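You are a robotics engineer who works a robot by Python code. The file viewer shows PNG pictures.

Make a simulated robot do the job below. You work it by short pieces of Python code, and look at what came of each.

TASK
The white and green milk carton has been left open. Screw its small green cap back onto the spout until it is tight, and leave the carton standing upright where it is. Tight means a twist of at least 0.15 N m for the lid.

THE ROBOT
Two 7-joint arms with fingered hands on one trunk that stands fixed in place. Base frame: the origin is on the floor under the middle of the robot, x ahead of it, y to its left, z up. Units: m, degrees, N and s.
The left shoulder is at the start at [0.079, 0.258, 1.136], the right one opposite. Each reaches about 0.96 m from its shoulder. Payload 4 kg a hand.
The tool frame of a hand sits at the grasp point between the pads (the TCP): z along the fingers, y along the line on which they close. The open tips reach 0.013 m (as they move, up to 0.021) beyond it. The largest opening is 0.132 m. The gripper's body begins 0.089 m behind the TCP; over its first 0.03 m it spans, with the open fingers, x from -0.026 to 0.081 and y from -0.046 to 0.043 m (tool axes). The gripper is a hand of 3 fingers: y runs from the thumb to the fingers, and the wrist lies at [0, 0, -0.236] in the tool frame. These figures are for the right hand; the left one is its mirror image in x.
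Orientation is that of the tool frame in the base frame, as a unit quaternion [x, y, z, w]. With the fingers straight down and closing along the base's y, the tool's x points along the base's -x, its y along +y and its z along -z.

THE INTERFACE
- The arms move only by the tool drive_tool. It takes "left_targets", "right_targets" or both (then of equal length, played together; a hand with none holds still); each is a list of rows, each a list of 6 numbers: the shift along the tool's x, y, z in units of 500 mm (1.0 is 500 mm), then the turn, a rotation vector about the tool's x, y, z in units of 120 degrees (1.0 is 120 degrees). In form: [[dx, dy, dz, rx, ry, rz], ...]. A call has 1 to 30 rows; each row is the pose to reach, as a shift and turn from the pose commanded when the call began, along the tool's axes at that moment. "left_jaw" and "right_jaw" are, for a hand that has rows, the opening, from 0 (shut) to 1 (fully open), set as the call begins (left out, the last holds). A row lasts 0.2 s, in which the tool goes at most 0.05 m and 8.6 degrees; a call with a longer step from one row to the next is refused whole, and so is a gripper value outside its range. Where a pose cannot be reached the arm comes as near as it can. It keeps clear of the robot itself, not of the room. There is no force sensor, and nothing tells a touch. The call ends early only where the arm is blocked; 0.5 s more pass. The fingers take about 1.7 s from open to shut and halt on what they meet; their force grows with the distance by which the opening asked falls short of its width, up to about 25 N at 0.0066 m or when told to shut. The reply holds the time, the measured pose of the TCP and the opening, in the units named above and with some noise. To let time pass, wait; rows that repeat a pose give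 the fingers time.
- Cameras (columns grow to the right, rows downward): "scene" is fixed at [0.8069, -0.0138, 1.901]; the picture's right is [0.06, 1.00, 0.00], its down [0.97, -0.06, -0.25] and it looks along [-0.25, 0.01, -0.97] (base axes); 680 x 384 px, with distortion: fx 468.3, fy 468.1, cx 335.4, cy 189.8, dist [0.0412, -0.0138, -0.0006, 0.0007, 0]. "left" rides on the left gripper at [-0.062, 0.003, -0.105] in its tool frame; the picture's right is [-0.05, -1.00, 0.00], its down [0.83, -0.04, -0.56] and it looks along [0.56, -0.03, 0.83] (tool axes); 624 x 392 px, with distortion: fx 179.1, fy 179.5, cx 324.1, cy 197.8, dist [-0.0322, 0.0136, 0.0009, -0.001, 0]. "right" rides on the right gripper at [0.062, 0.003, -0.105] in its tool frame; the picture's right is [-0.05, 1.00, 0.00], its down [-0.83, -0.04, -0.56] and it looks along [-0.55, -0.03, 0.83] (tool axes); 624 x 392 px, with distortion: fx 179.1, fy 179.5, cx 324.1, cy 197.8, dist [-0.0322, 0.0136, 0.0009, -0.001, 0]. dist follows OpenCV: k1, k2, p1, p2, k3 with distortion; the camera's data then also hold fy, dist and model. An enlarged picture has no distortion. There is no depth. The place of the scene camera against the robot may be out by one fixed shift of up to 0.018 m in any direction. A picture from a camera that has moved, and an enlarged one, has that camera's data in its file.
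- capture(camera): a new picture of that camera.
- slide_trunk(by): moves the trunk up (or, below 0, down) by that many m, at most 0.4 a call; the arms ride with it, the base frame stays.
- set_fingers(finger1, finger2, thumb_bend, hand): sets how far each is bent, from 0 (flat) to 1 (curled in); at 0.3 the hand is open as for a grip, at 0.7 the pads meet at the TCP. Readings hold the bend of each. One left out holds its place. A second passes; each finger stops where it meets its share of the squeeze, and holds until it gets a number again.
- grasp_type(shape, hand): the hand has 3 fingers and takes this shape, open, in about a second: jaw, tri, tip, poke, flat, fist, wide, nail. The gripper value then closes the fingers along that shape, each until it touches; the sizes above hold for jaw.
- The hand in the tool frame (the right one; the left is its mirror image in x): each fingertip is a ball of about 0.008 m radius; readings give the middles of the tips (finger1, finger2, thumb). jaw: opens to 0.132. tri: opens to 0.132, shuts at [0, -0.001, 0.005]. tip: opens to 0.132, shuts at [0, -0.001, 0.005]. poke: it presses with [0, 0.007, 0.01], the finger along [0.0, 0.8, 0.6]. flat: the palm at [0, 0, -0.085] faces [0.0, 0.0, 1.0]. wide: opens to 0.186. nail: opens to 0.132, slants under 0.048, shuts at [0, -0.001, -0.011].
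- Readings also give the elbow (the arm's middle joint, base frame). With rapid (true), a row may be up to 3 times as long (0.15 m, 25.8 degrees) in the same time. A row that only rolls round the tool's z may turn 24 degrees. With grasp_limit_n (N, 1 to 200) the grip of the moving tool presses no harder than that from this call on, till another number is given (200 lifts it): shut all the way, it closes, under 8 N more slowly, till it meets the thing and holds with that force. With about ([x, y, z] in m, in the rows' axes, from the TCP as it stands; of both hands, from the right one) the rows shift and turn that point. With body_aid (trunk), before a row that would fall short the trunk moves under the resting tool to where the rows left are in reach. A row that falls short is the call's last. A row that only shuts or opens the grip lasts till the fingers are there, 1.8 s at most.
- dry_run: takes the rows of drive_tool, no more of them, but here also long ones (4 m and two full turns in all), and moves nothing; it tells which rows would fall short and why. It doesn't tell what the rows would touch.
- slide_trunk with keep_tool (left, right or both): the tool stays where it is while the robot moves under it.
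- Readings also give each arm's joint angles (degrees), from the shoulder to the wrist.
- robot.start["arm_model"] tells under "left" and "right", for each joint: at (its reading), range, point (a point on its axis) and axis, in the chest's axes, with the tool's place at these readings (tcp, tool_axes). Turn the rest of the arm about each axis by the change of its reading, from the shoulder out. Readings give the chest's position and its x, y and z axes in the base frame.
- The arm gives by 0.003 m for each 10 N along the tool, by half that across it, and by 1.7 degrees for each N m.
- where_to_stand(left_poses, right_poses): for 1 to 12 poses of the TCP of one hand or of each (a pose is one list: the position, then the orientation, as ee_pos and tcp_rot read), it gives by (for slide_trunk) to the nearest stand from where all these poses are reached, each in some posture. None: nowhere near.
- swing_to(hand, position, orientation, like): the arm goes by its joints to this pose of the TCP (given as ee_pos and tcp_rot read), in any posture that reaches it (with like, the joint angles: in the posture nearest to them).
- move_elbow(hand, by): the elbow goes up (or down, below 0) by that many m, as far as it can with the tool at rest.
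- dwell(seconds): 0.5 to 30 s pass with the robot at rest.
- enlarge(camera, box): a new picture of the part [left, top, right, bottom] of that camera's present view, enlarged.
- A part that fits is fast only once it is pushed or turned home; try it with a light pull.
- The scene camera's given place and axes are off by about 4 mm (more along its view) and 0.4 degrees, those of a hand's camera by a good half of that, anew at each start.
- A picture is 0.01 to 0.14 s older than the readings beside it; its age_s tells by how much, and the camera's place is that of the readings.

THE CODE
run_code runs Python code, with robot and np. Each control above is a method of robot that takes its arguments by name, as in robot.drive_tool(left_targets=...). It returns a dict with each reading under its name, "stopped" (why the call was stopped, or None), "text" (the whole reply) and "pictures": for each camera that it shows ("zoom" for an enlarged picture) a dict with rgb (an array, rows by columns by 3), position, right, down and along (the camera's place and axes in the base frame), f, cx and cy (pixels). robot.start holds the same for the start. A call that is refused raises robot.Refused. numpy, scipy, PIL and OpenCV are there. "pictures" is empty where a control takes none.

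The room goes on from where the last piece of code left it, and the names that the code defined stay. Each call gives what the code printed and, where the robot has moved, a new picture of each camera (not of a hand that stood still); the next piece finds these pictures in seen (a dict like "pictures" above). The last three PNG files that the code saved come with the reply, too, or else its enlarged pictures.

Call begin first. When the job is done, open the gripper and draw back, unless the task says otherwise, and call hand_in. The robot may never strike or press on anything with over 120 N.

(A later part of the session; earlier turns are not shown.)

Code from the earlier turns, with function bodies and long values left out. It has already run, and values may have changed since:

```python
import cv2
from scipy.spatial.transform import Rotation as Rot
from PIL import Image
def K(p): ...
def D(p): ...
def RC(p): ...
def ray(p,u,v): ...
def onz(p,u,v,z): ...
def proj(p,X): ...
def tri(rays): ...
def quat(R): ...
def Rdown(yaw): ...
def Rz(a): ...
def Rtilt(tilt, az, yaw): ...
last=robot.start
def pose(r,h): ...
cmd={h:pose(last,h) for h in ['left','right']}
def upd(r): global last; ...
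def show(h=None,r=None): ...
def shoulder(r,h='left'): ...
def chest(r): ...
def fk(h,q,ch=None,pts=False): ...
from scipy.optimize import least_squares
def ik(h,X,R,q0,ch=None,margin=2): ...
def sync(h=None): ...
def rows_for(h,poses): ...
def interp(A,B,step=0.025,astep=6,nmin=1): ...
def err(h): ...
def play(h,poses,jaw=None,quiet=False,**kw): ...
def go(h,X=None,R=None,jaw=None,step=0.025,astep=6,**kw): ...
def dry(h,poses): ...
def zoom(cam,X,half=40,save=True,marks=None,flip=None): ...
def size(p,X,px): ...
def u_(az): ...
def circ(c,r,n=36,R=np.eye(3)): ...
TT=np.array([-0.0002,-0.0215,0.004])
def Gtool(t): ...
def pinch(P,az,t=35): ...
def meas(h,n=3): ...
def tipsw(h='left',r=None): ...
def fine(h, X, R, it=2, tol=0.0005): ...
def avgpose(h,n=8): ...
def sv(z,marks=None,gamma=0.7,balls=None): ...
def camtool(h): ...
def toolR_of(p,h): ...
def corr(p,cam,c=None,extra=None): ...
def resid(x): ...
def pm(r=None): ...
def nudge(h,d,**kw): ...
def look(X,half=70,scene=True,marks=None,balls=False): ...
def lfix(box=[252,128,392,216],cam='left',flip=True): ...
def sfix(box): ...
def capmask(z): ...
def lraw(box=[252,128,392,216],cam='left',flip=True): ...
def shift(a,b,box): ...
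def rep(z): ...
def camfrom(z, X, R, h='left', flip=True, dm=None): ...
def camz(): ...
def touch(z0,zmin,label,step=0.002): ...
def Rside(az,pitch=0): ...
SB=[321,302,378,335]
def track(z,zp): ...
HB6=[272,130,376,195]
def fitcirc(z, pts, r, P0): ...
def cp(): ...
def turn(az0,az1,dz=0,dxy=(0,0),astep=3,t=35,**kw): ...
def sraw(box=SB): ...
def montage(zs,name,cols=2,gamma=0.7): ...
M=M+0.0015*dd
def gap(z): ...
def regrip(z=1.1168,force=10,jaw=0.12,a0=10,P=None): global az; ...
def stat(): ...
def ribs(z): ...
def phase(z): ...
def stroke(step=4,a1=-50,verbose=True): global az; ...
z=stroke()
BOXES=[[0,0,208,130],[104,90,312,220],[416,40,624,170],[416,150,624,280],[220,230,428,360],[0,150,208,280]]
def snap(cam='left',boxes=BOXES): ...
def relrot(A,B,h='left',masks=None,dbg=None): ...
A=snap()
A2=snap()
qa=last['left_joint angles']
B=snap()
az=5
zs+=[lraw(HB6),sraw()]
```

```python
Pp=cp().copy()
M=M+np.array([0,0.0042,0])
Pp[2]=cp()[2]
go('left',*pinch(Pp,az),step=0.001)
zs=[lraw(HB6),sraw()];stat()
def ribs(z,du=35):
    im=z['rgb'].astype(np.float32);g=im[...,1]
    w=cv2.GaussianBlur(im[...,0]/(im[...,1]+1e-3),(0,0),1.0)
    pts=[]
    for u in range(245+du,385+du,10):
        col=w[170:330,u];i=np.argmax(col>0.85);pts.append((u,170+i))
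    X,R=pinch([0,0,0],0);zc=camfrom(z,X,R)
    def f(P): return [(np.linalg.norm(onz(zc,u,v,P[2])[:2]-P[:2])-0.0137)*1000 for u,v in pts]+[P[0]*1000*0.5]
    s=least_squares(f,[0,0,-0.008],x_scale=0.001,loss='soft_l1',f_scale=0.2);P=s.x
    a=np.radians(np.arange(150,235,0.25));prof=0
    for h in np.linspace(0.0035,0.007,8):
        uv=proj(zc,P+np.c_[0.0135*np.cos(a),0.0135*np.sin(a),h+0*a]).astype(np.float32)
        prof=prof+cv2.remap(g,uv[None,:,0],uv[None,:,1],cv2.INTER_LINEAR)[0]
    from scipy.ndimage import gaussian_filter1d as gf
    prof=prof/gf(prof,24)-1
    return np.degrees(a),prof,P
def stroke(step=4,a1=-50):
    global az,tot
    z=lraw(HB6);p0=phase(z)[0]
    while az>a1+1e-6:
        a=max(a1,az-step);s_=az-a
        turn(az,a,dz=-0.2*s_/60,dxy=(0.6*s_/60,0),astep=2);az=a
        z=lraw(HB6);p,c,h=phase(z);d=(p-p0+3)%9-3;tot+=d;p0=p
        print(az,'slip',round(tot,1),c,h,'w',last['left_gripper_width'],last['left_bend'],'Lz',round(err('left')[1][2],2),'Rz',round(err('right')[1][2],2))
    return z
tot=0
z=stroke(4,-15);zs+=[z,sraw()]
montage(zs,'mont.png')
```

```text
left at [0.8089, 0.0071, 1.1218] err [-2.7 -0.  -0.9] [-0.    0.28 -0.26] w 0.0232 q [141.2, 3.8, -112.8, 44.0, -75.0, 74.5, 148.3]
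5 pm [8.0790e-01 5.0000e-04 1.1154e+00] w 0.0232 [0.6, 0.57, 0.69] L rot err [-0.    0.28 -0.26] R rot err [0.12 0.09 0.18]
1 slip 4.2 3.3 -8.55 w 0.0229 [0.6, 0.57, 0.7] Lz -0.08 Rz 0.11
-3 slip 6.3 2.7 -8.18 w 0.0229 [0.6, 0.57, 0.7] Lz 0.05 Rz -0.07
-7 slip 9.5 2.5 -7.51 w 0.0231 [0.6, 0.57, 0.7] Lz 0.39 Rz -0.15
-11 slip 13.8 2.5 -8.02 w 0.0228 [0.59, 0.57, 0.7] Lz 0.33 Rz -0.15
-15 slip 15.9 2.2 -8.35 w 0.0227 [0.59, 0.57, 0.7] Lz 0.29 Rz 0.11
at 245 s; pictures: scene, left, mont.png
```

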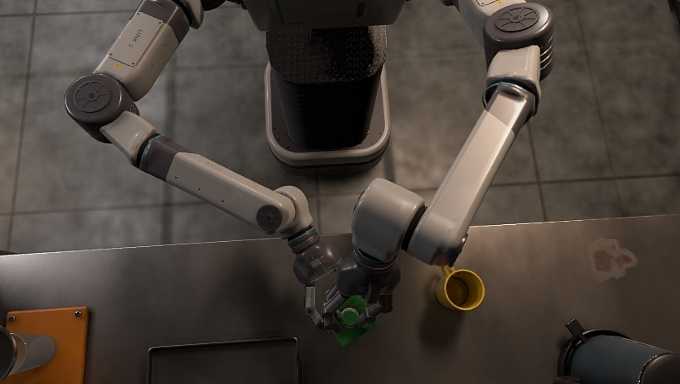

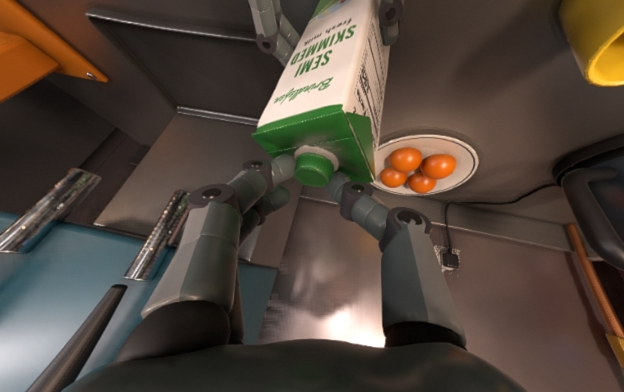

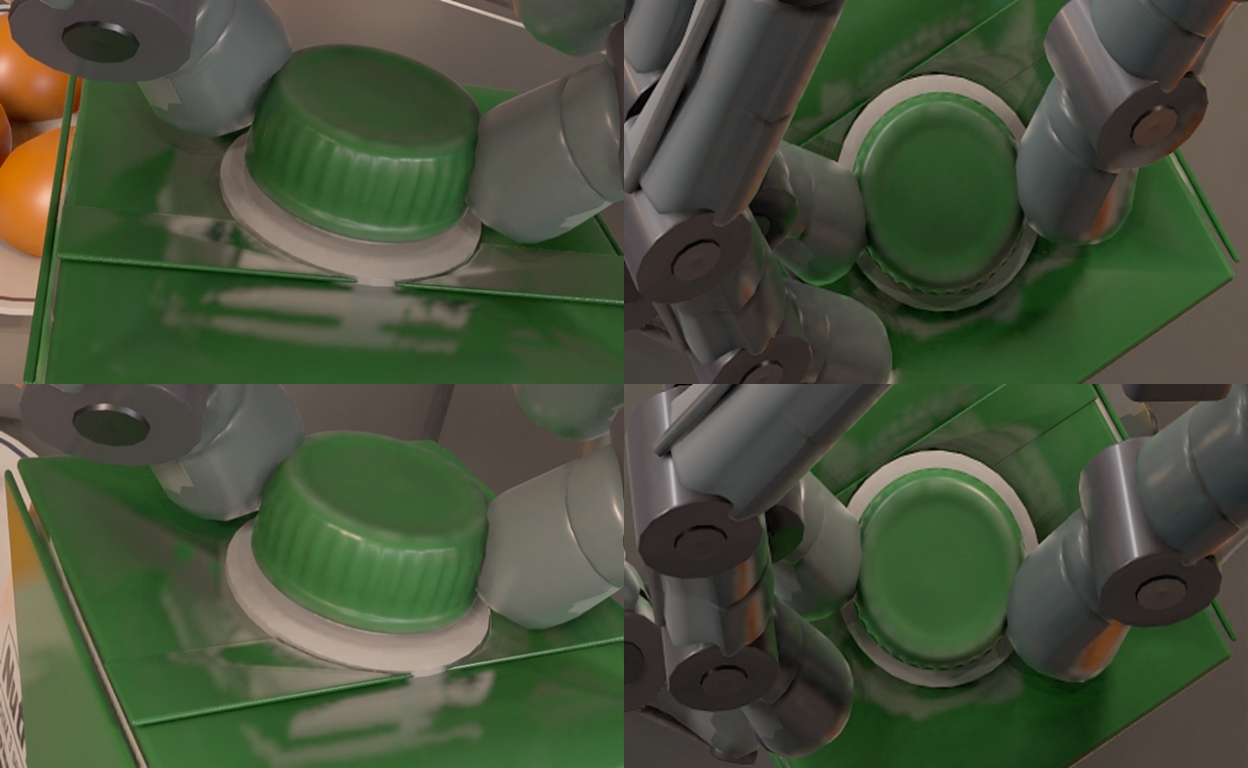

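```python
z=stroke(4,-27)
zs=[z,sraw()]
BOX2=[[0,0,208,130],[104,20,312,150],[416,0,624,130],[416,130,624,260],[230,220,438,350],[0,150,208,280]]
BOXR=[[0,0,208,130],[0,110,208,240],[416,0,624,130],[416,130,624,260],[416,260,624,390]]
A=snap('left',BOX2);AR=snap('right',BOXR);qa=last['left_joint angles'];qra=last['right_joint angles'];ea=err('left')
upd(robot.set_fingers(finger1=0.55,finger2=0.55,thumb_bend=0.60,hand='left'));upd(robot.dwell(seconds=1))
B=snap('left',BOX2);BR=snap('right',BOXR)
print('release L',relrot(A,B));print('release R',relrot(AR,BR,'right'))
print(qa,last['left_joint angles'],qra,last['right_joint angles']);print(ea,err('left'));stat()
print('fk rot',np.degrees(Rot.from_matrix(fk('left',last['left_joint angles'])[1]@fk('left',qa)[1].T).as_rotvec()))
zs+=[lraw(HB6),sraw()]
montage(zs,'mont.png')
```

```text
-19 slip 18.2 1.9 -8.1 w 0.0227 [0.59, 0.57, 0.7] Lz 0.01 Rz -0.07
-23 slip 20.9 1.8 -9.01 w 0.0227 [0.59, 0.57, 0.7] Lz 0.16 Rz 0.0
-27 slip 25.1 1.4 -10.62 w 0.0223 [0.59, 0.57, 0.7] Lz -0.01 Rz 0.11
release L ('n', 42, 'rot deg', array([ 0.004, -0.082, -0.208]), 'cam shift mm', array([-0.14,  0.36, -0.23]), 'rms', 0.08)
Traceback (most recent call last):
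  File "code51", line 9, in <module>
    print('release L',relrot(A,B));print('release R',relrot(AR,BR,'right'))
                                                     ~~~~~~^^^^^^^^^^^^^^^
  File "code48", line 31, in relrot
    s=least_squares(lambda x:((Am@(x/1000))-bm).ravel()*1000,np.zeros(6),loss='soft_l1',f_scale=0.3)
  File "code48", line 31, in <lambda>
    s=least_squares(lambda x:((Am@(x/1000))-bm).ravel()*1000,np.zeros(6),loss='soft_l1',f_scale=0.3)
                               ~~^^~~~~~~~
ValueError: matmul: Input operand 1 has a mismatch in its core dimension 0, with gufunc signature (n?,k),(k,m?)->(n?,m?) (size 6 is different from 0)
at 249 s; pictures: scene, left, 502_zoom.png, 503_zoom.png, 504_zoom.png
```

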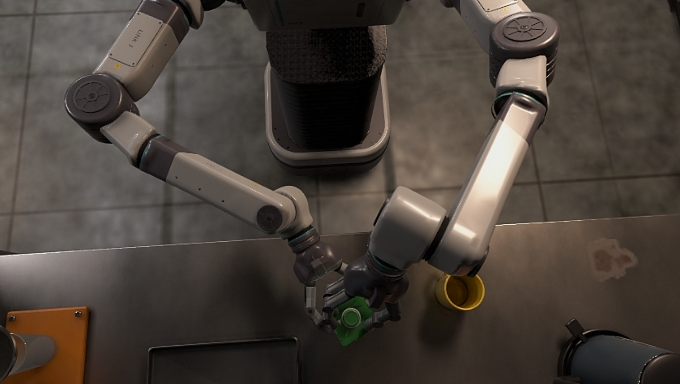

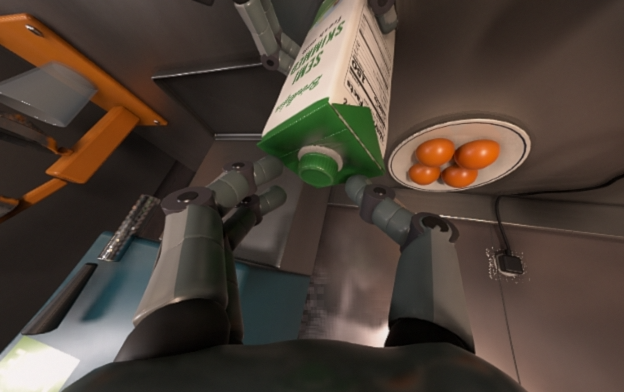

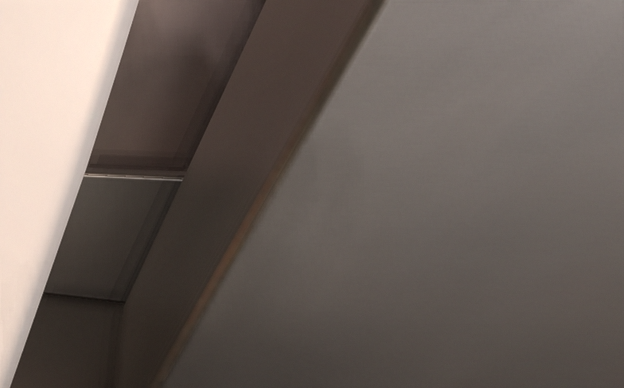

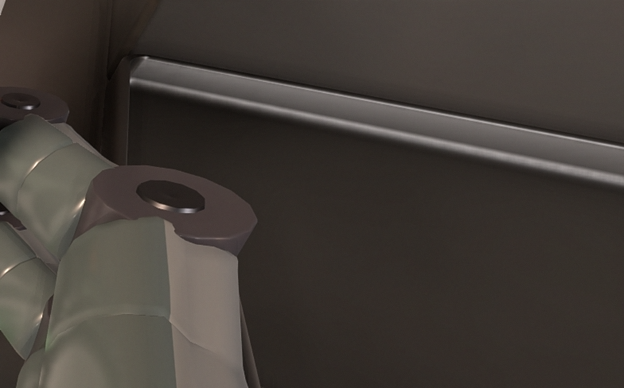

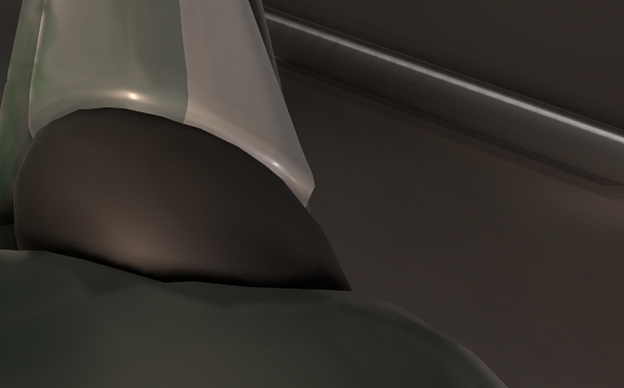

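```python
montage([zs[0],zs[1],lraw(HB6),sraw()],'mont0.png')
go('left',jaw=0.33,quiet=True)
nudge('left',[0,0,25],step=0.008,quiet=True)
nudge('left',[-35,15,30],step=0.012,quiet=True)
M1=M.copy();pinch1=pinch
FT2=np.array([0.012,0.0198,0.005]);dd2=(FT2-TT)/np.linalg.norm(FT2-TT)
def Gtool(t):
    d=dd2; e=np.cross(d,[0,0,1.]);e/=np.linalg.norm(e); z=np.cross(e,d)
    gz=np.cos(np.radians(t))*z+np.sin(np.radians(t))*e
    return np.array([np.cross(-d,gz),-d,gz]).T
M=(TT+FT2)/2+0.0015*dd2
Xn,Rn=pinch([0.775,0.016,1.17],-20);print(np.round(Rn,2))
X0,R0=cmd['left']
print(np.degrees(Rot.from_matrix(R0.T@Rn).as_rotvec()),last['left_joint angles'])
ps=[(X0,R0@Rz(a)) for a in np.arange(12,205,12)]
ok=play('left',ps[:9]) and play('left',ps[9:])
print(np.degrees(Rot.from_matrix(cmd['left'][1].T@Rn).as_rotvec()))
if ok: go('left',Xn,Rn)
```

```text
[[-0.64  0.53  0.55]
 [ 0.54  0.83 -0.17]
 [-0.54  0.18 -0.82]]
[ 4.07324815e-02  9.17456941e+00 -1.53111525e+02] [140.1, 16.4, -102.1, 51.2, -67.1, 73.3, 114.1]
left at [0.7789, 0.0219, 1.177] err [-1.3  1.3 -0.6] [ 0.11  0.29 -0.32] w 0.0438 q [138.7, 16.2, -97.6, 50.5, -71.0, 75.4, 6.5]
left at [0.7788, 0.0216, 1.1748] err [-1.4  1.  -2.8] [-0.05  0.24  0.15] w 0.0438 q [136.1, 16.4, -91.9, 50.5, -76.4, 77.4, -88.6]
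[-6.52245802  1.41668602  2.65686754]
left at [0.7725, 0.0147, 1.1764] err [-3.8  1.8 -0.7] [-0.23  0.43 -0.33] w 0.0438 q [138.6, 14.0, -94.5, 51.6, -80.2, 78.5, -86.8]
at 257 s; pictures: scene, left, mont0.png
```

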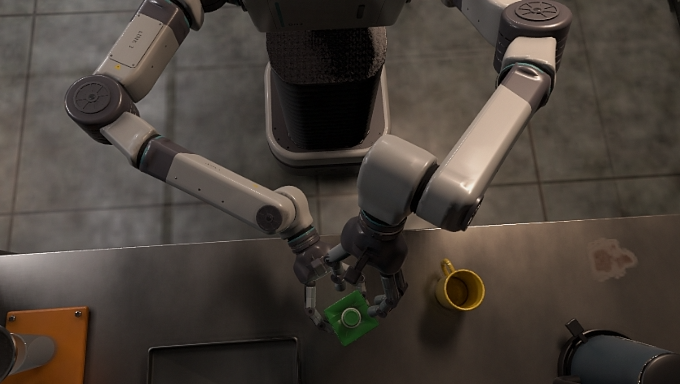

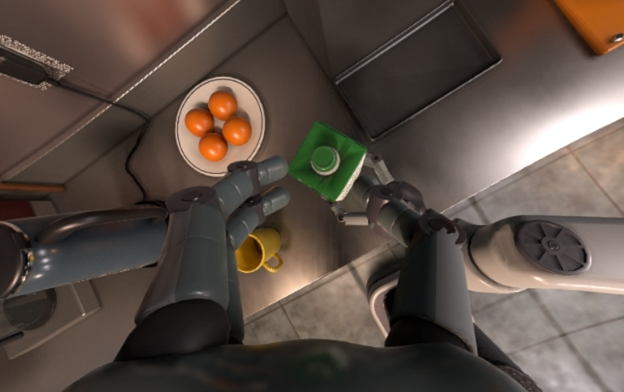

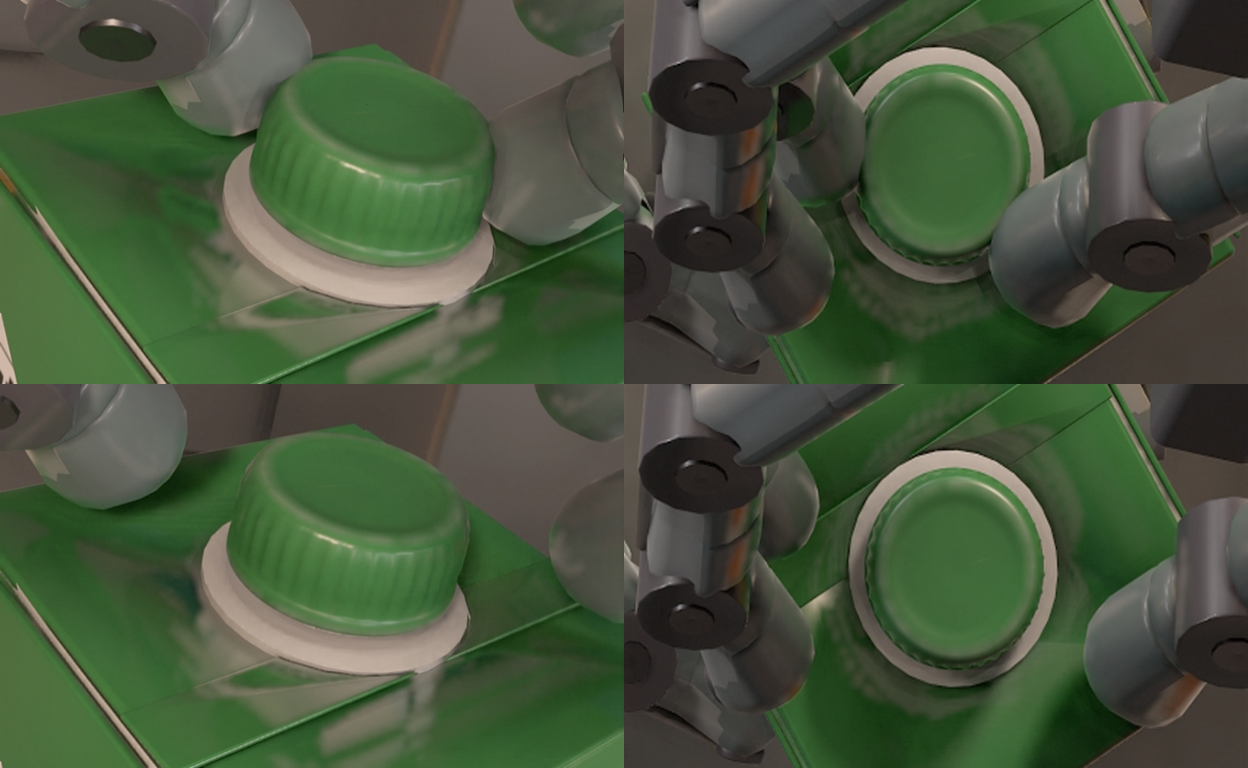

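```python
def savg(n=6,box=SB):
    zs_=[sraw(box) for i in range(n)];z=dict(zs_[0]);z['rgb']=np.mean([q['rgb'] for q in zs_],0);return z
def lavg(box,n=6):
    zs_=[lraw(box,flip=False) for i in range(n)];z=dict(zs_[0]);z['rgb']=np.mean([q['rgb'] for q in zs_],0);return z
refA=savg();sv(refA)
az=5
go('left',*pinch([0.8106,0.0005,1.14],az),step=0.012,astep=4)
go('left',*pinch([0.8106,0.0005,1.121],az),step=0.005,jaw=0.29)
print(pm())
TB=[272,135,376,200]
t1=lfix(TB,flip=False);t1s=sfix(SB)
```

```text
left at [0.8107, -0.0014, 1.1467] err [-2.4  0.4 -0.4] [0.04 0.28 0.  ] w 0.0438 q [137.9, -1.2, -101.6, 34.2, -86.2, 82.7, -66.7]
left at [0.8108, -0.0017, 1.1278] err [-2.3  0.1 -0.3] [0.04 0.28 0.  ] w 0.0373 q [136.9, 0.3, -102.1, 37.8, -86.8, 81.2, -64.5]
[8.08295993e-01 5.59381014e-04 1.12076159e+00]
at 260 s; pictures: scene, left, v048.png, v049.png, v050.png
```

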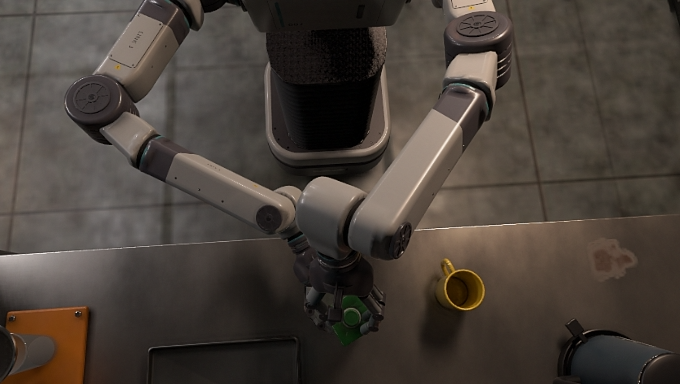

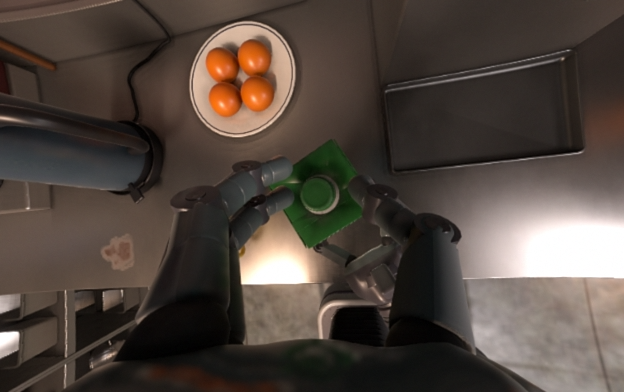

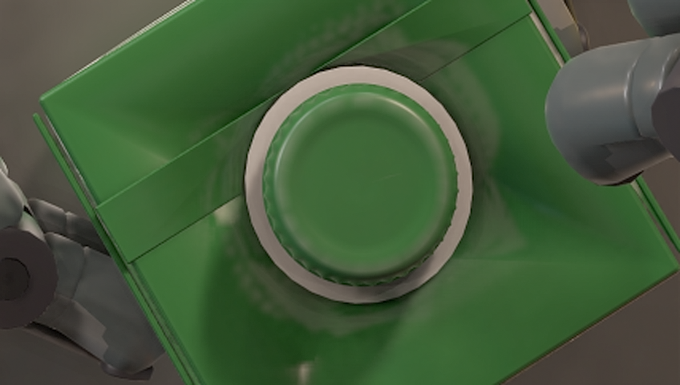

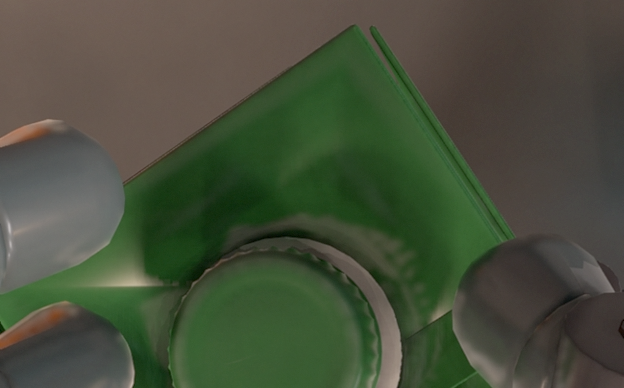

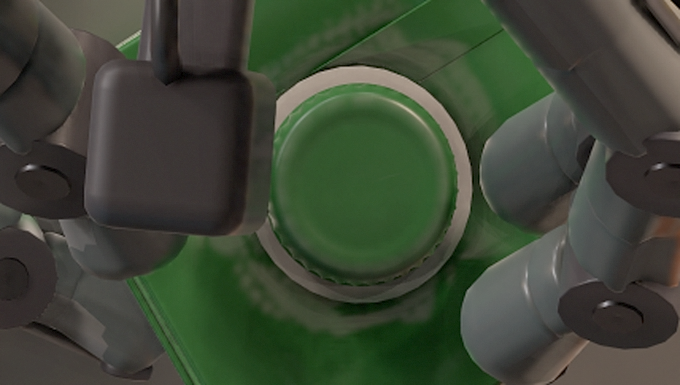

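```python
TB=[268,160,372,225]
go('left',*pinch([0.8098,0.0014,1.1150],az),step=0.002)
zs=[lraw(TB,flip=False),sraw()]
upd(robot.set_fingers(finger1=0.56,finger2=0.74,thumb_bend=0.73,hand='left'))
upd(robot.dwell(seconds=1));stat();show('left')
zs+=[lraw(TB,flip=False),sraw()]
montage(zs,'mont.png')
```

```text
left at [0.81, 0.0001, 1.121] err [-2.3  1.  -1.1] [0.04 0.28 0.  ] w 0.0373 q [136.7, 1.3, -102.2, 39.6, -87.1, 80.8, -63.5]
5 pm [0.8062 0.0016 1.1147] w 0.0303 [0.56, 0.6, 0.69] L rot err [0.16 0.38 0.04] R rot err [-0.31 -0.09  0.42]
left [0.8087, -0.0007, 1.1217] [0.092, 0.95, 0.068, 0.29] w 0.0303 bend [0.56, 0.6, 0.69] 
   tips [[-0.0124, 0.0314, 0.0048], [0.0123, 0.0233, 0.0067], [-0.0008, -0.0131, 0.0063]] 
   q [136.7, 1.2, -102.2, 39.5, -87.1, 80.8, -63.5] elbow [0.4019, 0.2355, 1.2297]
t 263.7 stopped None
at 264 s; pictures: scene, left, mont.png
```

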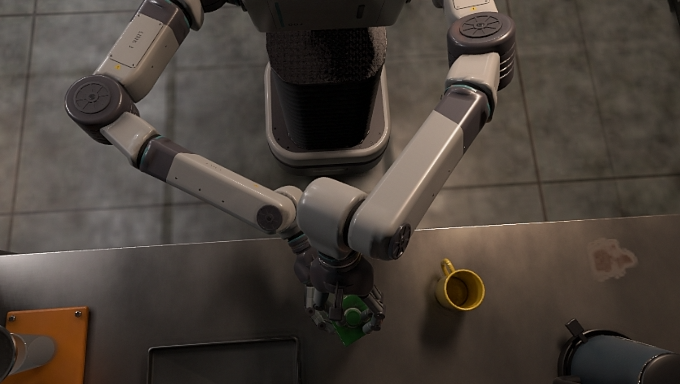

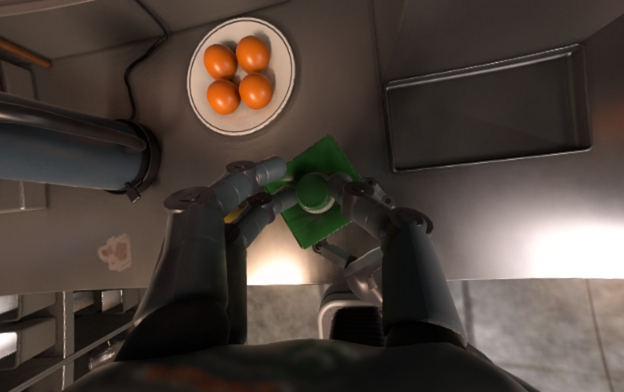

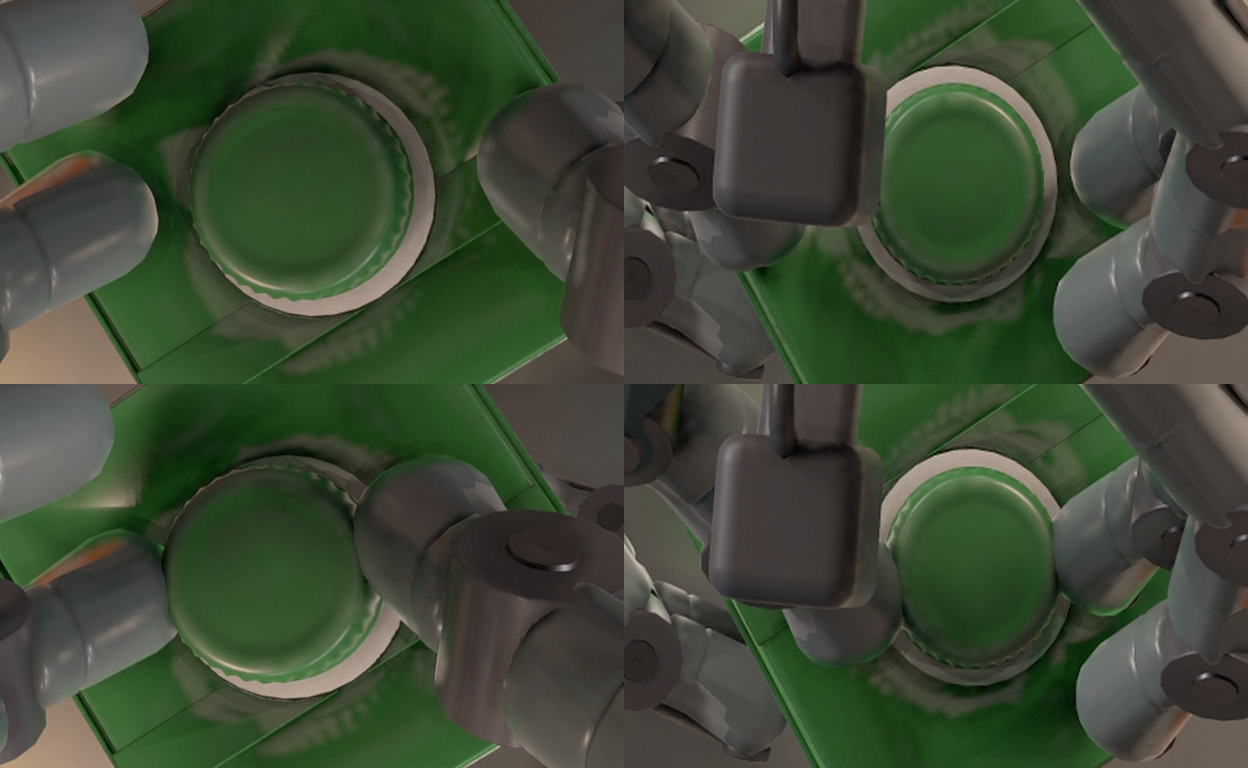

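```python
Pp=cp().copy();M=M+np.array([0,0.0036,0]);Pp[2]=cp()[2]
go('left',*pinch(Pp,az),step=0.001)
zs=[lraw(TB,flip=False),sraw()];stat()
for i in range(4):
    turn(az,az-4,astep=2);az-=4;stat()
    if i%2: zs+=[lraw(TB,flip=False),sraw()]
montage(zs,'mont.png')
```

```text
left at [0.8086, -0.0038, 1.1206] err [-3.2  0.6 -1.5] [0.16 0.38 0.04] w 0.0302 q [136.7, 0.8, -102.2, 39.2, -87.1, 80.9, -63.5]
5 pm [0.8066 0.002  1.1142] w 0.0302 [0.56, 0.6, 0.69] L rot err [0.16 0.38 0.04] R rot err [-0.16  0.09 -0.05]
1 pm [0.8069 0.0023 1.1145] w 0.0303 [0.56, 0.6, 0.69] L rot err [0.27 0.04 0.07] R rot err [-0.14  0.02 -0.02]
-3 pm [0.8082 0.0016 1.1142] w 0.03 [0.56, 0.6, 0.7] L rot err [-0.17  0.17  0.16] R rot err [-0.12 -0.07 -0.04]
-7 pm [0.8082 0.0017 1.1143] w 0.0297 [0.56, 0.6, 0.7] L rot err [0.03 0.3  0.56] R rot err [-0.1   0.03  0.29]
-11 pm [0.8062 0.003  1.115 ] w 0.0297 [0.56, 0.6, 0.7] L rot err [ 0.15  0.21 -0.07] R rot err [-0.16  0.09 -0.05]
at 268 s; pictures: scene, left, mont.png
```

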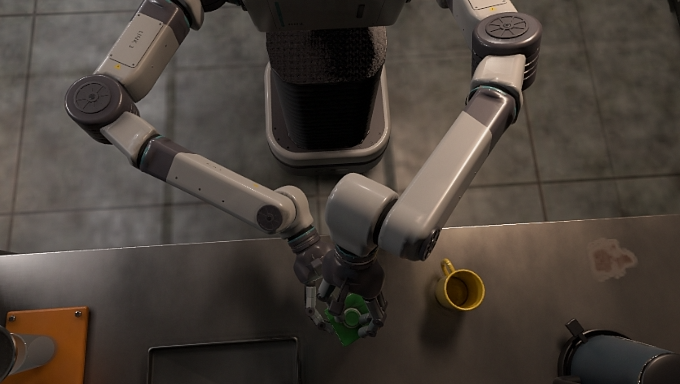

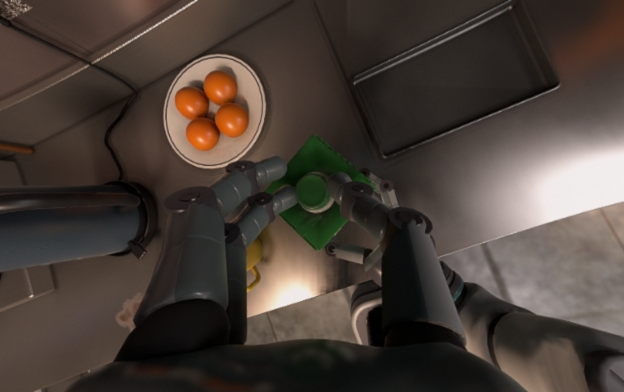

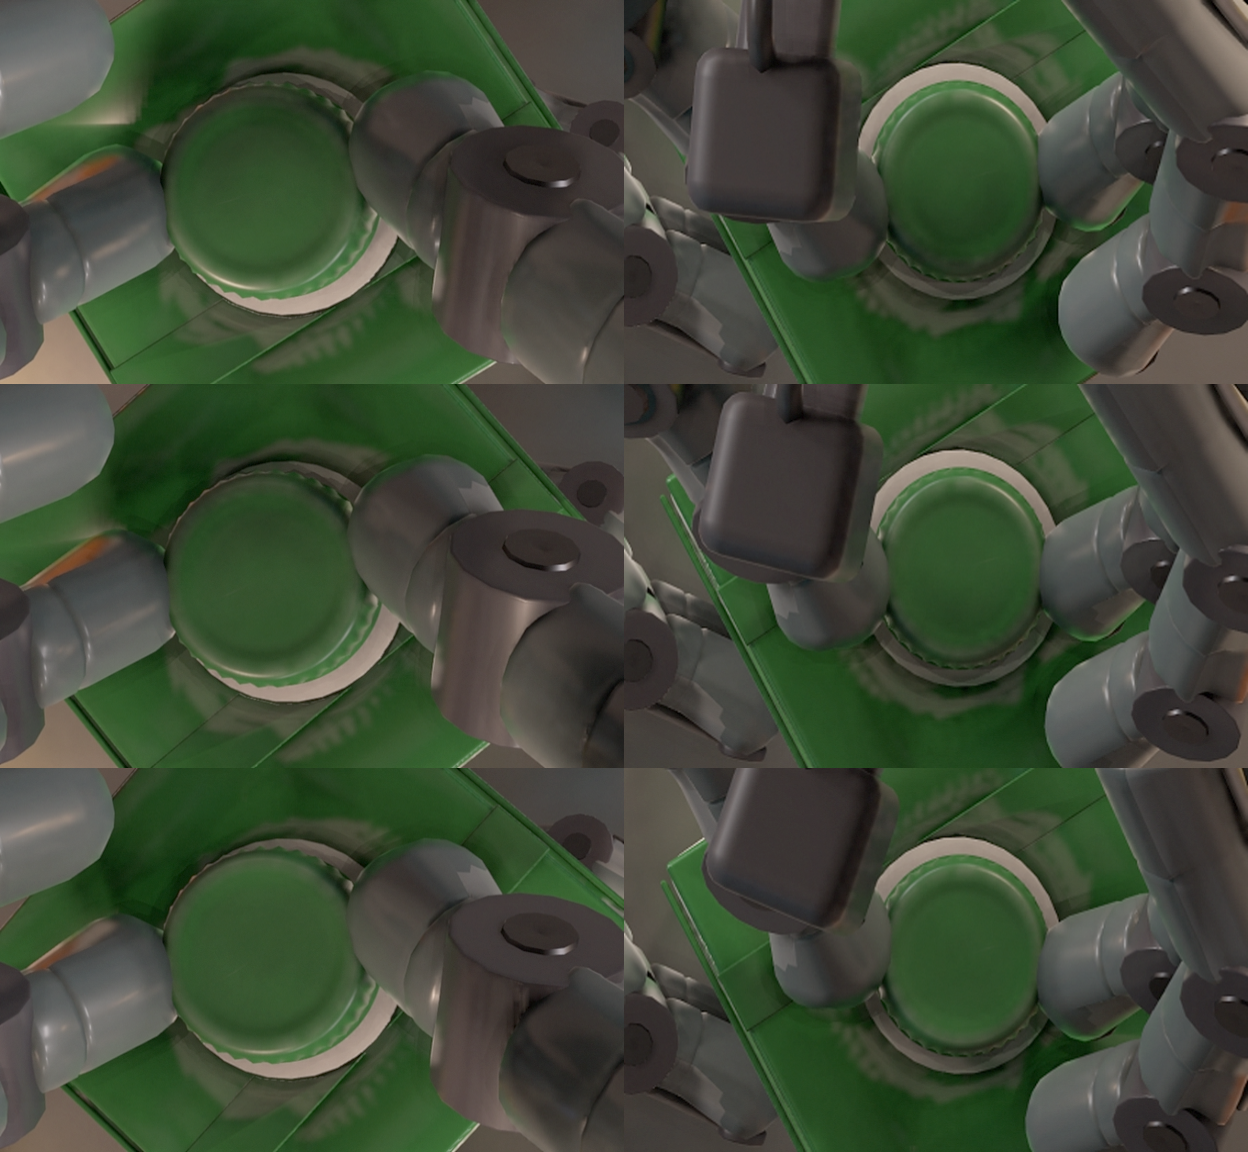

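```python
def ringphase(z,c0,r0,a0,a1):
    im=cv2.GaussianBlur(z['rgb'].astype(np.float32),(0,0),0.8);w=im[...,0]/(im[...,1]+1e-3)
    a=np.radians(np.arange(a0,a1,0.5));rr=np.arange(r0-14,r0+14,0.25)
    U=(c0[0]+rr[None]*np.cos(a)[:,None]).astype(np.float32);V=(c0[1]+rr[None]*np.sin(a)[:,None]).astype(np.float32)
    W=cv2.remap(w,U,V,cv2.INTER_LINEAR);edge=np.array([rr[np.argmax(x>0.85)] for x in W])
    ad=np.degrees(a);edge=edge-np.polyval(np.polyfit(ad,edge,3),ad)
    c=np.sum(edge*np.hanning(len(a))*np.exp(2j*np.pi*ad/9));return round(float(np.angle(c)/2/np.pi*9),2),round(float(abs(c))/len(a)*4,2)
zs=[]
for i in range(4):
    z=lraw(TB,flip=False);print(az,ringphase(z,(275,188),110,50,120))
    turn(az,az-4,astep=2,dxy=(0.1,0));az-=4;stat()
z=lraw(TB,flip=False);print(az,ringphase(z,(275,188),110,50,120))
zs+=[z,sraw()]
BOX3=[[0,0,208,130],[104,40,312,170],[330,0,538,130],[416,110,624,240],[230,230,438,360],[0,180,208,310]]
A=snap('left',BOX3);qa=last['left_joint angles'];sa=savg(3,[321,250,435,345])
upd(robot.set_fingers(finger1=0.55,finger2=0.55,thumb_bend=0.60,hand='left'));upd(robot.dwell(seconds=1))
B=snap('left',BOX3)
print('release L',relrot(A,B))
print(qa,last['left_joint angles']);stat()
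print('fk rot',np.degrees(Rot.from_matrix(fk('left',last['left_joint angles'])[1]@fk('left',qa)[1].T).as_rotvec()))
zs+=[lraw(TB,flip=False),sraw()]
montage(zs,'mont.png')
```

```text
-11 (-2.62, 0.98)
-15 pm [0.8075 0.0013 1.1152] w 0.0297 [0.56, 0.6, 0.7] L rot err [0.07 0.4  0.16] R rot err [-0.06  0.04  0.04]
-15 (1.63, 0.64)
-19 pm [0.8072 0.003  1.1142] w 0.0296 [0.56, 0.61, 0.7] L rot err [0.19 0.16 0.19] R rot err [-0.12 -0.07 -0.04]
-19 (0.39, 0.83)
-23 pm [0.8073 0.0026 1.1142] w 0.0296 [0.56, 0.61, 0.7] L rot err [-0.04  0.36  0.18] R rot err [-0.12 -0.07 -0.04]
-23 (-1.04, 1.6)
-27 pm [0.8075 0.0034 1.1147] w 0.0297 [0.56, 0.61, 0.7] L rot err [0.14 0.39 0.27] R rot err [-0.21 -0.09 -0.11]
-27 (4.11, 2.32)
release L ('n', 22, 'rot deg', array([-0.042, -0.049, -0.302]), 'cam shift mm', array([ 0.06,  0.09, -0.7 ]), 'rms', 0.3)
[132.6, 11.9, -95.6, 47.6, -78.8, 72.5, -95.3] [132.5, 11.8, -95.5, 47.5, -78.6, 72.5, -95.8]
-27 pm [0.8079 0.003  1.1144] w 0.0445 [0.55, 0.55, 0.59] L rot err [ 0.08  0.53 -0.15] R rot err [-0.07  0.11  0.02]
fk rot [ 0.02052518  0.06767739 -0.50892468]
at 273 s; pictures: scene, left, mont.png
```

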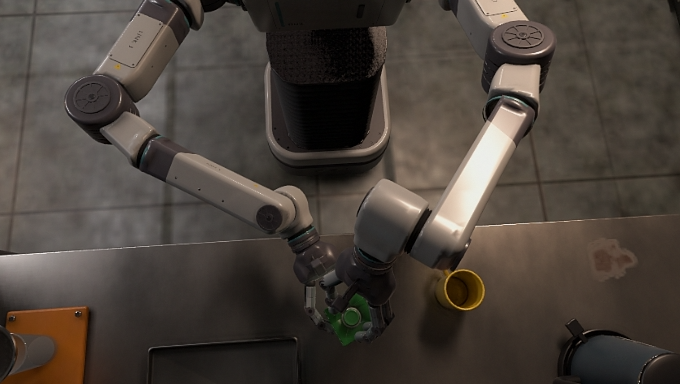

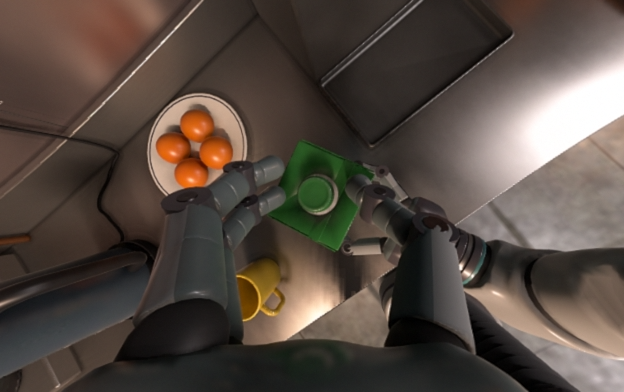

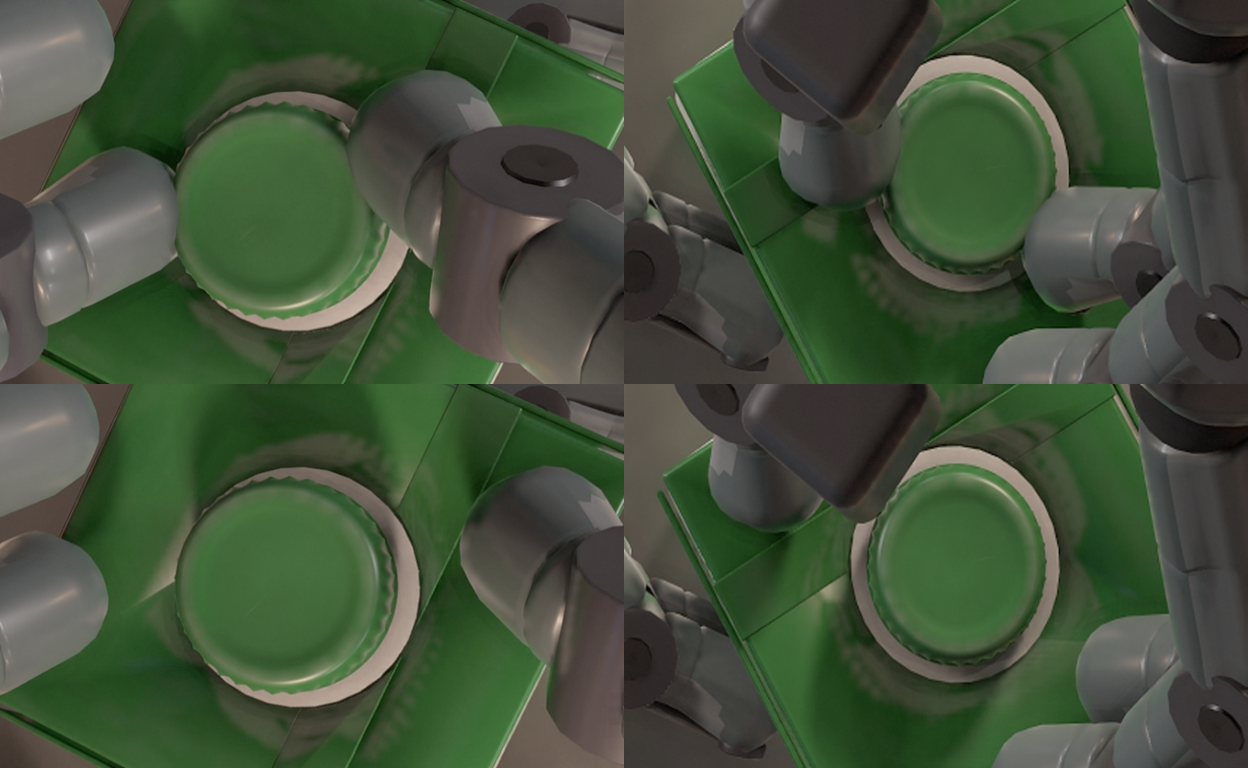

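```python
refB=savg(10)
def enh(z,box):
    l,t,r,b=box;g=z['rgb'][t:b,l:r].astype(np.float32);g=g[...,0]+g[...,2]+0.5*g[...,1]
    h=g/cv2.GaussianBlur(g,(0,0),6)-1
    return cv2.resize(np.clip(128+h*1500,0,255).astype(np.uint8),None,fx=2.4,fy=2.4,interpolation=cv2.INTER_CUBIC)
Image.fromarray(np.hstack([enh(refA,(230,55,490,315)),enh(refB,(230,55,490,315))])).save('enh.png')
def capfit(z):
    im=cv2.GaussianBlur(z['rgb'].astype(np.float32),(0,0),0.8);w=im[...,0]/(im[...,1]+1e-3)
    c=np.array([360,182.])
    for it in range(3):
        a=np.radians(np.arange(0,360,0.5));rr=np.arange(88,110,0.25)
        W=cv2.remap(w,(c[0]+rr[None]*np.cos(a)[:,None]).astype(np.float32),(c[1]+rr[None]*np.sin(a)[:,None]).astype(np.float32),cv2.INTER_LINEAR)
        e=np.array([rr[np.argmax(x>0.85)] for x in W]);good=(e>92)&(e<106)
        Aa=np.c_[np.ones(720),np.cos(a),np.sin(a),np.cos(2*a),np.sin(2*a)];k=np.linalg.lstsq(Aa[good],e[good],rcond=None)[0];c=c+k[1:3]
    res=np.where(good,e-Aa@k,0);ad=np.degrees(a);out=[]
    for lo,hi in [(0,90),(90,180),(270,360)]:
        m=(ad>=lo)&(ad<hi);cc=np.sum(res[m]*np.exp(2j*np.pi*ad[m]/9));out.append((round(float(np.angle(cc)/2/np.pi*9),2),round(float(abs(cc))/m.sum()*2,2)))
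    return np.round(c,1),out
print(capfit(refA));print(capfit(refB))
sv(refB)
# better estimate of the spring-back from dense alignment of the counter features
for a_,b_ in zip(A,B):
    ga=cv2.GaussianBlur(cv2.cvtColor(a_['rgb'],cv2.COLOR_RGB2GRAY),(0,0),1.0);print(len(cv2.goodFeaturesToTrack(ga,80,0.02,14,blockSize=9)),end=' ')
```

```text
(array([359.3, 184.2]), [(-1.29, np.float64(0.44)), (0.82, np.float64(0.08)), (0.74, np.float64(0.11))])
(array([361.8, 181.2]), [(2.97, np.float64(0.09)), (-3.33, np.float64(0.05)), (4.36, np.float64(0.07))])
15 31 30 32 61 18
at 273 s; pictures: enh.png, v051.png
```

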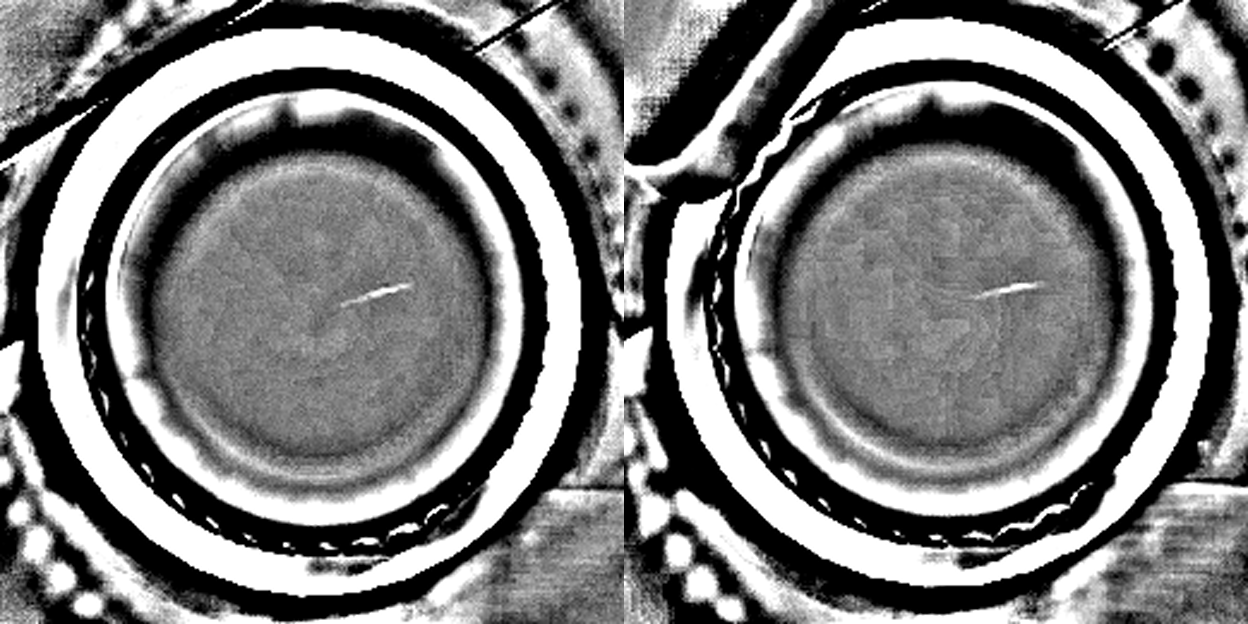

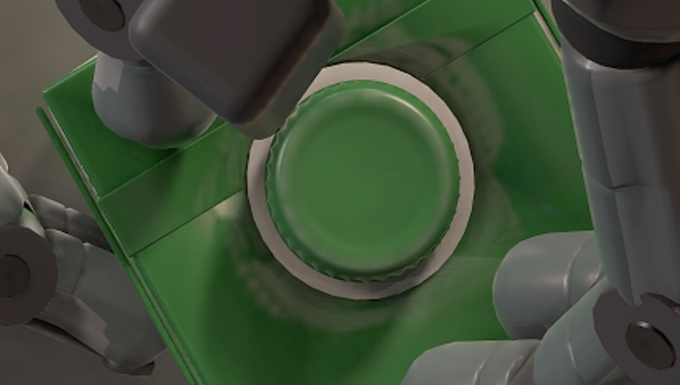

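```python
def relrot2(A,B,show_=True):
    X,R=pose(last,'left');rows=[];rhs=[];info=[]
    for k,(a,b) in enumerate(zip(A,B)):
        ga=cv2.GaussianBlur(cv2.cvtColor(a['rgb'].astype(np.uint8),cv2.COLOR_RGB2GRAY),(0,0),1.0);gb=cv2.GaussianBlur(cv2.cvtColor(b['rgb'].astype(np.uint8),cv2.COLOR_RGB2GRAY),(0,0),1.0)
        p=cv2.goodFeaturesToTrack(ga,200,0.003,12,blockSize=11)
        q,st,e=cv2.calcOpticalFlowPyrLK(ga,gb,p,None,winSize=(41,41),maxLevel=2)
        p2,st2,e=cv2.calcOpticalFlowPyrLK(gb,ga,q,None,winSize=(41,41),maxLevel=2)
        for pp,qq,p3,s1 in zip(p[:,0],q[:,0],p2[:,0],st[:,0]):
            if not s1 or np.linalg.norm(p3-pp)>0.2 or min(pp[0],pp[1],623-pp[0],387-pp[1])<20: continue
            o,d=ray(a,*pp);_,d2=ray(a,*qq);dt=R.T@d
            c=R.T@(o-X);Pp=c+np.linspace(0.02,0.17,30)[:,None]*dt
            if np.any((abs(Pp[:,0])<0.03)&(abs(Pp[:,1])<0.075)&(Pp[:,2]<0.025)&(Pp[:,2]>-0.12)): continue
            if d[2]>-0.05: continue
            s=(0.88-o[2])/d[2];P=o+s*d
            if P[0]<0.64 or P[0]>1.25: continue
            Pw=o+np.linspace(0.03,s,60)[:,None]*d
            if np.any((np.hypot(Pw[:,0]-0.808,Pw[:,1]-0.001)<0.075)&(Pw[:,2]<1.125)): continue
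            if np.any((np.hypot(Pw[:,0]-0.70,Pw[:,1]+0.055)<0.08)&(Pw[:,2]<1.09)&(Pw[:,2]>0.93)): continue
            Mx=np.eye(3)-np.outer(d,d);Sk=np.array([[0,-d[2],d[1]],[d[2],0,-d[0]],[-d[1],d[0],0]])
            rows.append(np.c_[Sk,-Mx/s]);rhs.append(d2-d);info.append(k)
    Am=np.array(rows);bm=np.array(rhs);out=[]
    rng=np.random.default_rng(0)
    for it in range(12):
        idx=np.arange(len(Am)) if it==0 else rng.integers(0,len(Am),len(Am))
        s=least_squares(lambda x:((Am[idx]@(x/1000))-bm[idx]).ravel()*1000,np.zeros(6),loss='cauchy',f_scale=0.3);out.append(np.r_[np.degrees(s.x[:3]/1000),s.x[3:]])
    return 'n',np.bincount(info),'rot,shift',np.round(out[0],3),'sd',np.round(np.std(out[1:],0),3)
print(relrot2(A,B))
M=(TT+FT2)/2+0.0015*dd2
go('left',*pinch([0.8095,0.0016,1.118],az),quiet=True,jaw=0.29)
turn(az,5,astep=5);az=5
go('left',*pinch([0.8098,0.0016,1.1148],az),step=0.002)
upd(robot.set_fingers(finger1=0.56,finger2=0.76,thumb_bend=0.77,hand='left'))
upd(robot.dwell(seconds=1));stat();show('left')
montage([lraw(TB,flip=False),sraw()],'mont.png')
```

```text
('n', array([23, 37,  5]), 'rot,shift', array([-0.091, -0.122, -0.28 , -0.486,  0.482, -0.87 ]), 'sd', array([0.045, 0.089, 0.06 , 0.867, 0.645, 0.331]))
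left at [0.8104, -0.0004, 1.1215] err [-1.9  0.3 -0.4] [ 0.06  0.04 -0.13] w 0.0386 q [137.1, 1.5, -103.4, 40.1, -86.1, 80.1, -63.5]
5 pm [0.8075 0.0022 1.1126] w 0.0309 [0.56, 0.61, 0.67] L rot err [-0.03  0.16 -0.16] R rot err [-0.26 -0.1   0.14]
left [0.81, -0.0001, 1.1196] [0.093, 0.949, 0.066, 0.292] w 0.0309 bend [0.56, 0.61, 0.67] 
   tips [[-0.012, 0.031, 0.0053], [0.0112, 0.0225, 0.0054], [0.0005, -0.0142, 0.0037]] 
   q [137.0, 1.5, -103.4, 40.1, -86.1, 80.0, -63.4] elbow [0.4051, 0.2357, 1.2333]
t 278.9 stopped None
at 279 s; pictures: scene, left, mont.png
```

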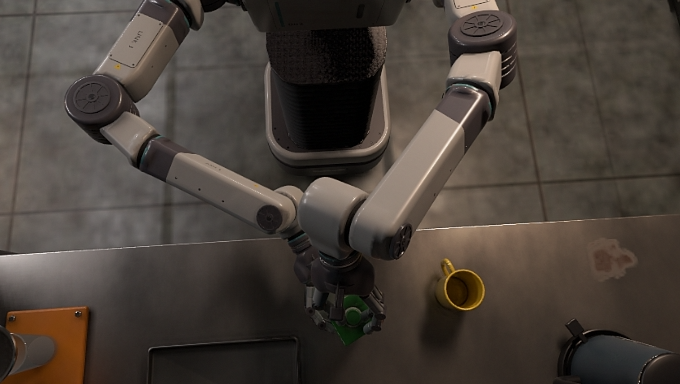

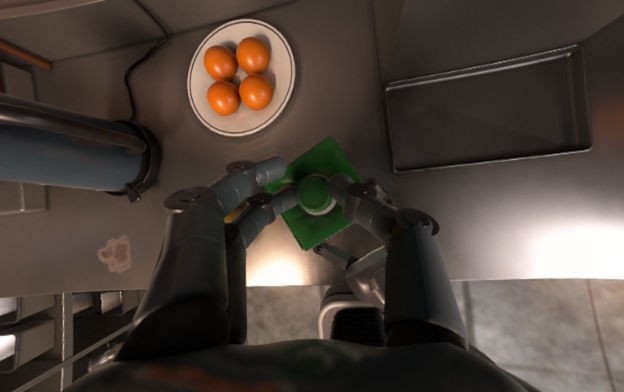

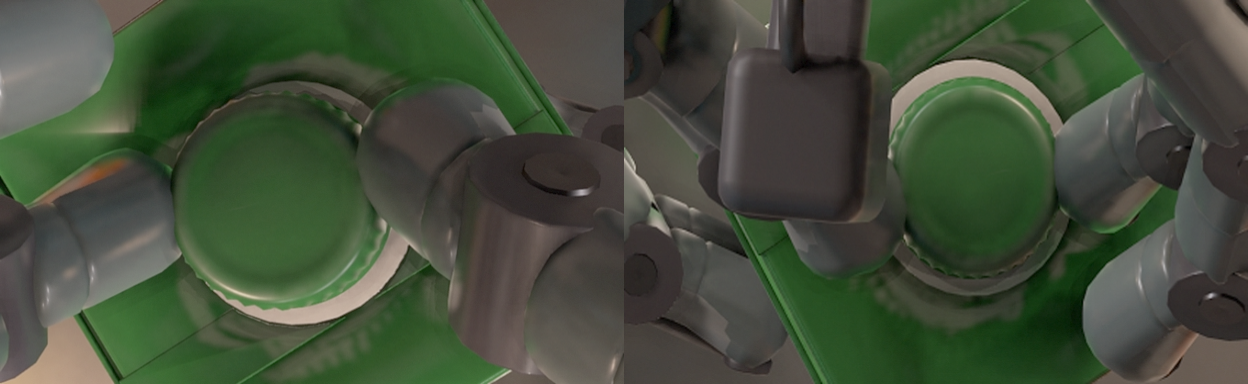

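```python
Pp=cp().copy();M=M+np.array([0,0.003,0])+0.001*Gtool(35)[:,0];Pp[2]=cp()[2]
go('left',*pinch(Pp,az),step=0.001)
upd(robot.set_fingers(finger2=0.76,thumb_bend=0.77,hand='left'));stat();print(last['left_fingertips'])
zs=[lraw(TB,flip=False),sraw()]
turn(az,-10,astep=2);az=-10;stat();print(last['left_fingertips'])
zs+=[lraw(TB,flip=False),sraw()]
turn(az,-22,astep=2);az=-22;stat();print(last['left_fingertips'])
zs+=[lraw(TB,flip=False),sraw()]
montage(zs,'mont.png')
```

```text
left at [0.8094, -0.0015, 1.1205] err [-1.5  2.2 -1.4] [ 0.14  0.16 -0.34] w 0.031 q [137.2, 1.2, -103.3, 40.0, -86.1, 80.2, -63.3]
5 pm [0.8074 0.0031 1.1159] w 0.0279 [0.56, 0.58, 0.69] L rot err [-0.01  0.06 -0.28] R rot err [-0.26 -0.1   0.14]
[[-0.012, 0.031, 0.0053], [0.0112, 0.0256, 0.0081], [-0.0003, -0.0094, 0.0044]]
-10 pm [0.8071 0.0014 1.1149] w 0.0275 [0.56, 0.59, 0.69] L rot err [0.14 0.28 0.15] R rot err [-0.37 -0.13 -0.09]
[[-0.012, 0.031, 0.0053], [0.0112, 0.0256, 0.0081], [-0.0003, -0.0094, 0.0044]]
-22 pm [0.8071 0.0031 1.1149] w 0.0264 [0.56, 0.59, 0.69] L rot err [-0.01  0.12 -0.03] R rot err [-0.66 -0.2   0.11]
[[-0.012, 0.031, 0.0053], [0.012, 0.0249, 0.0085], [-0.0003, -0.0095, 0.0036]]
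at 285 s; pictures: scene, left, mont.png
```

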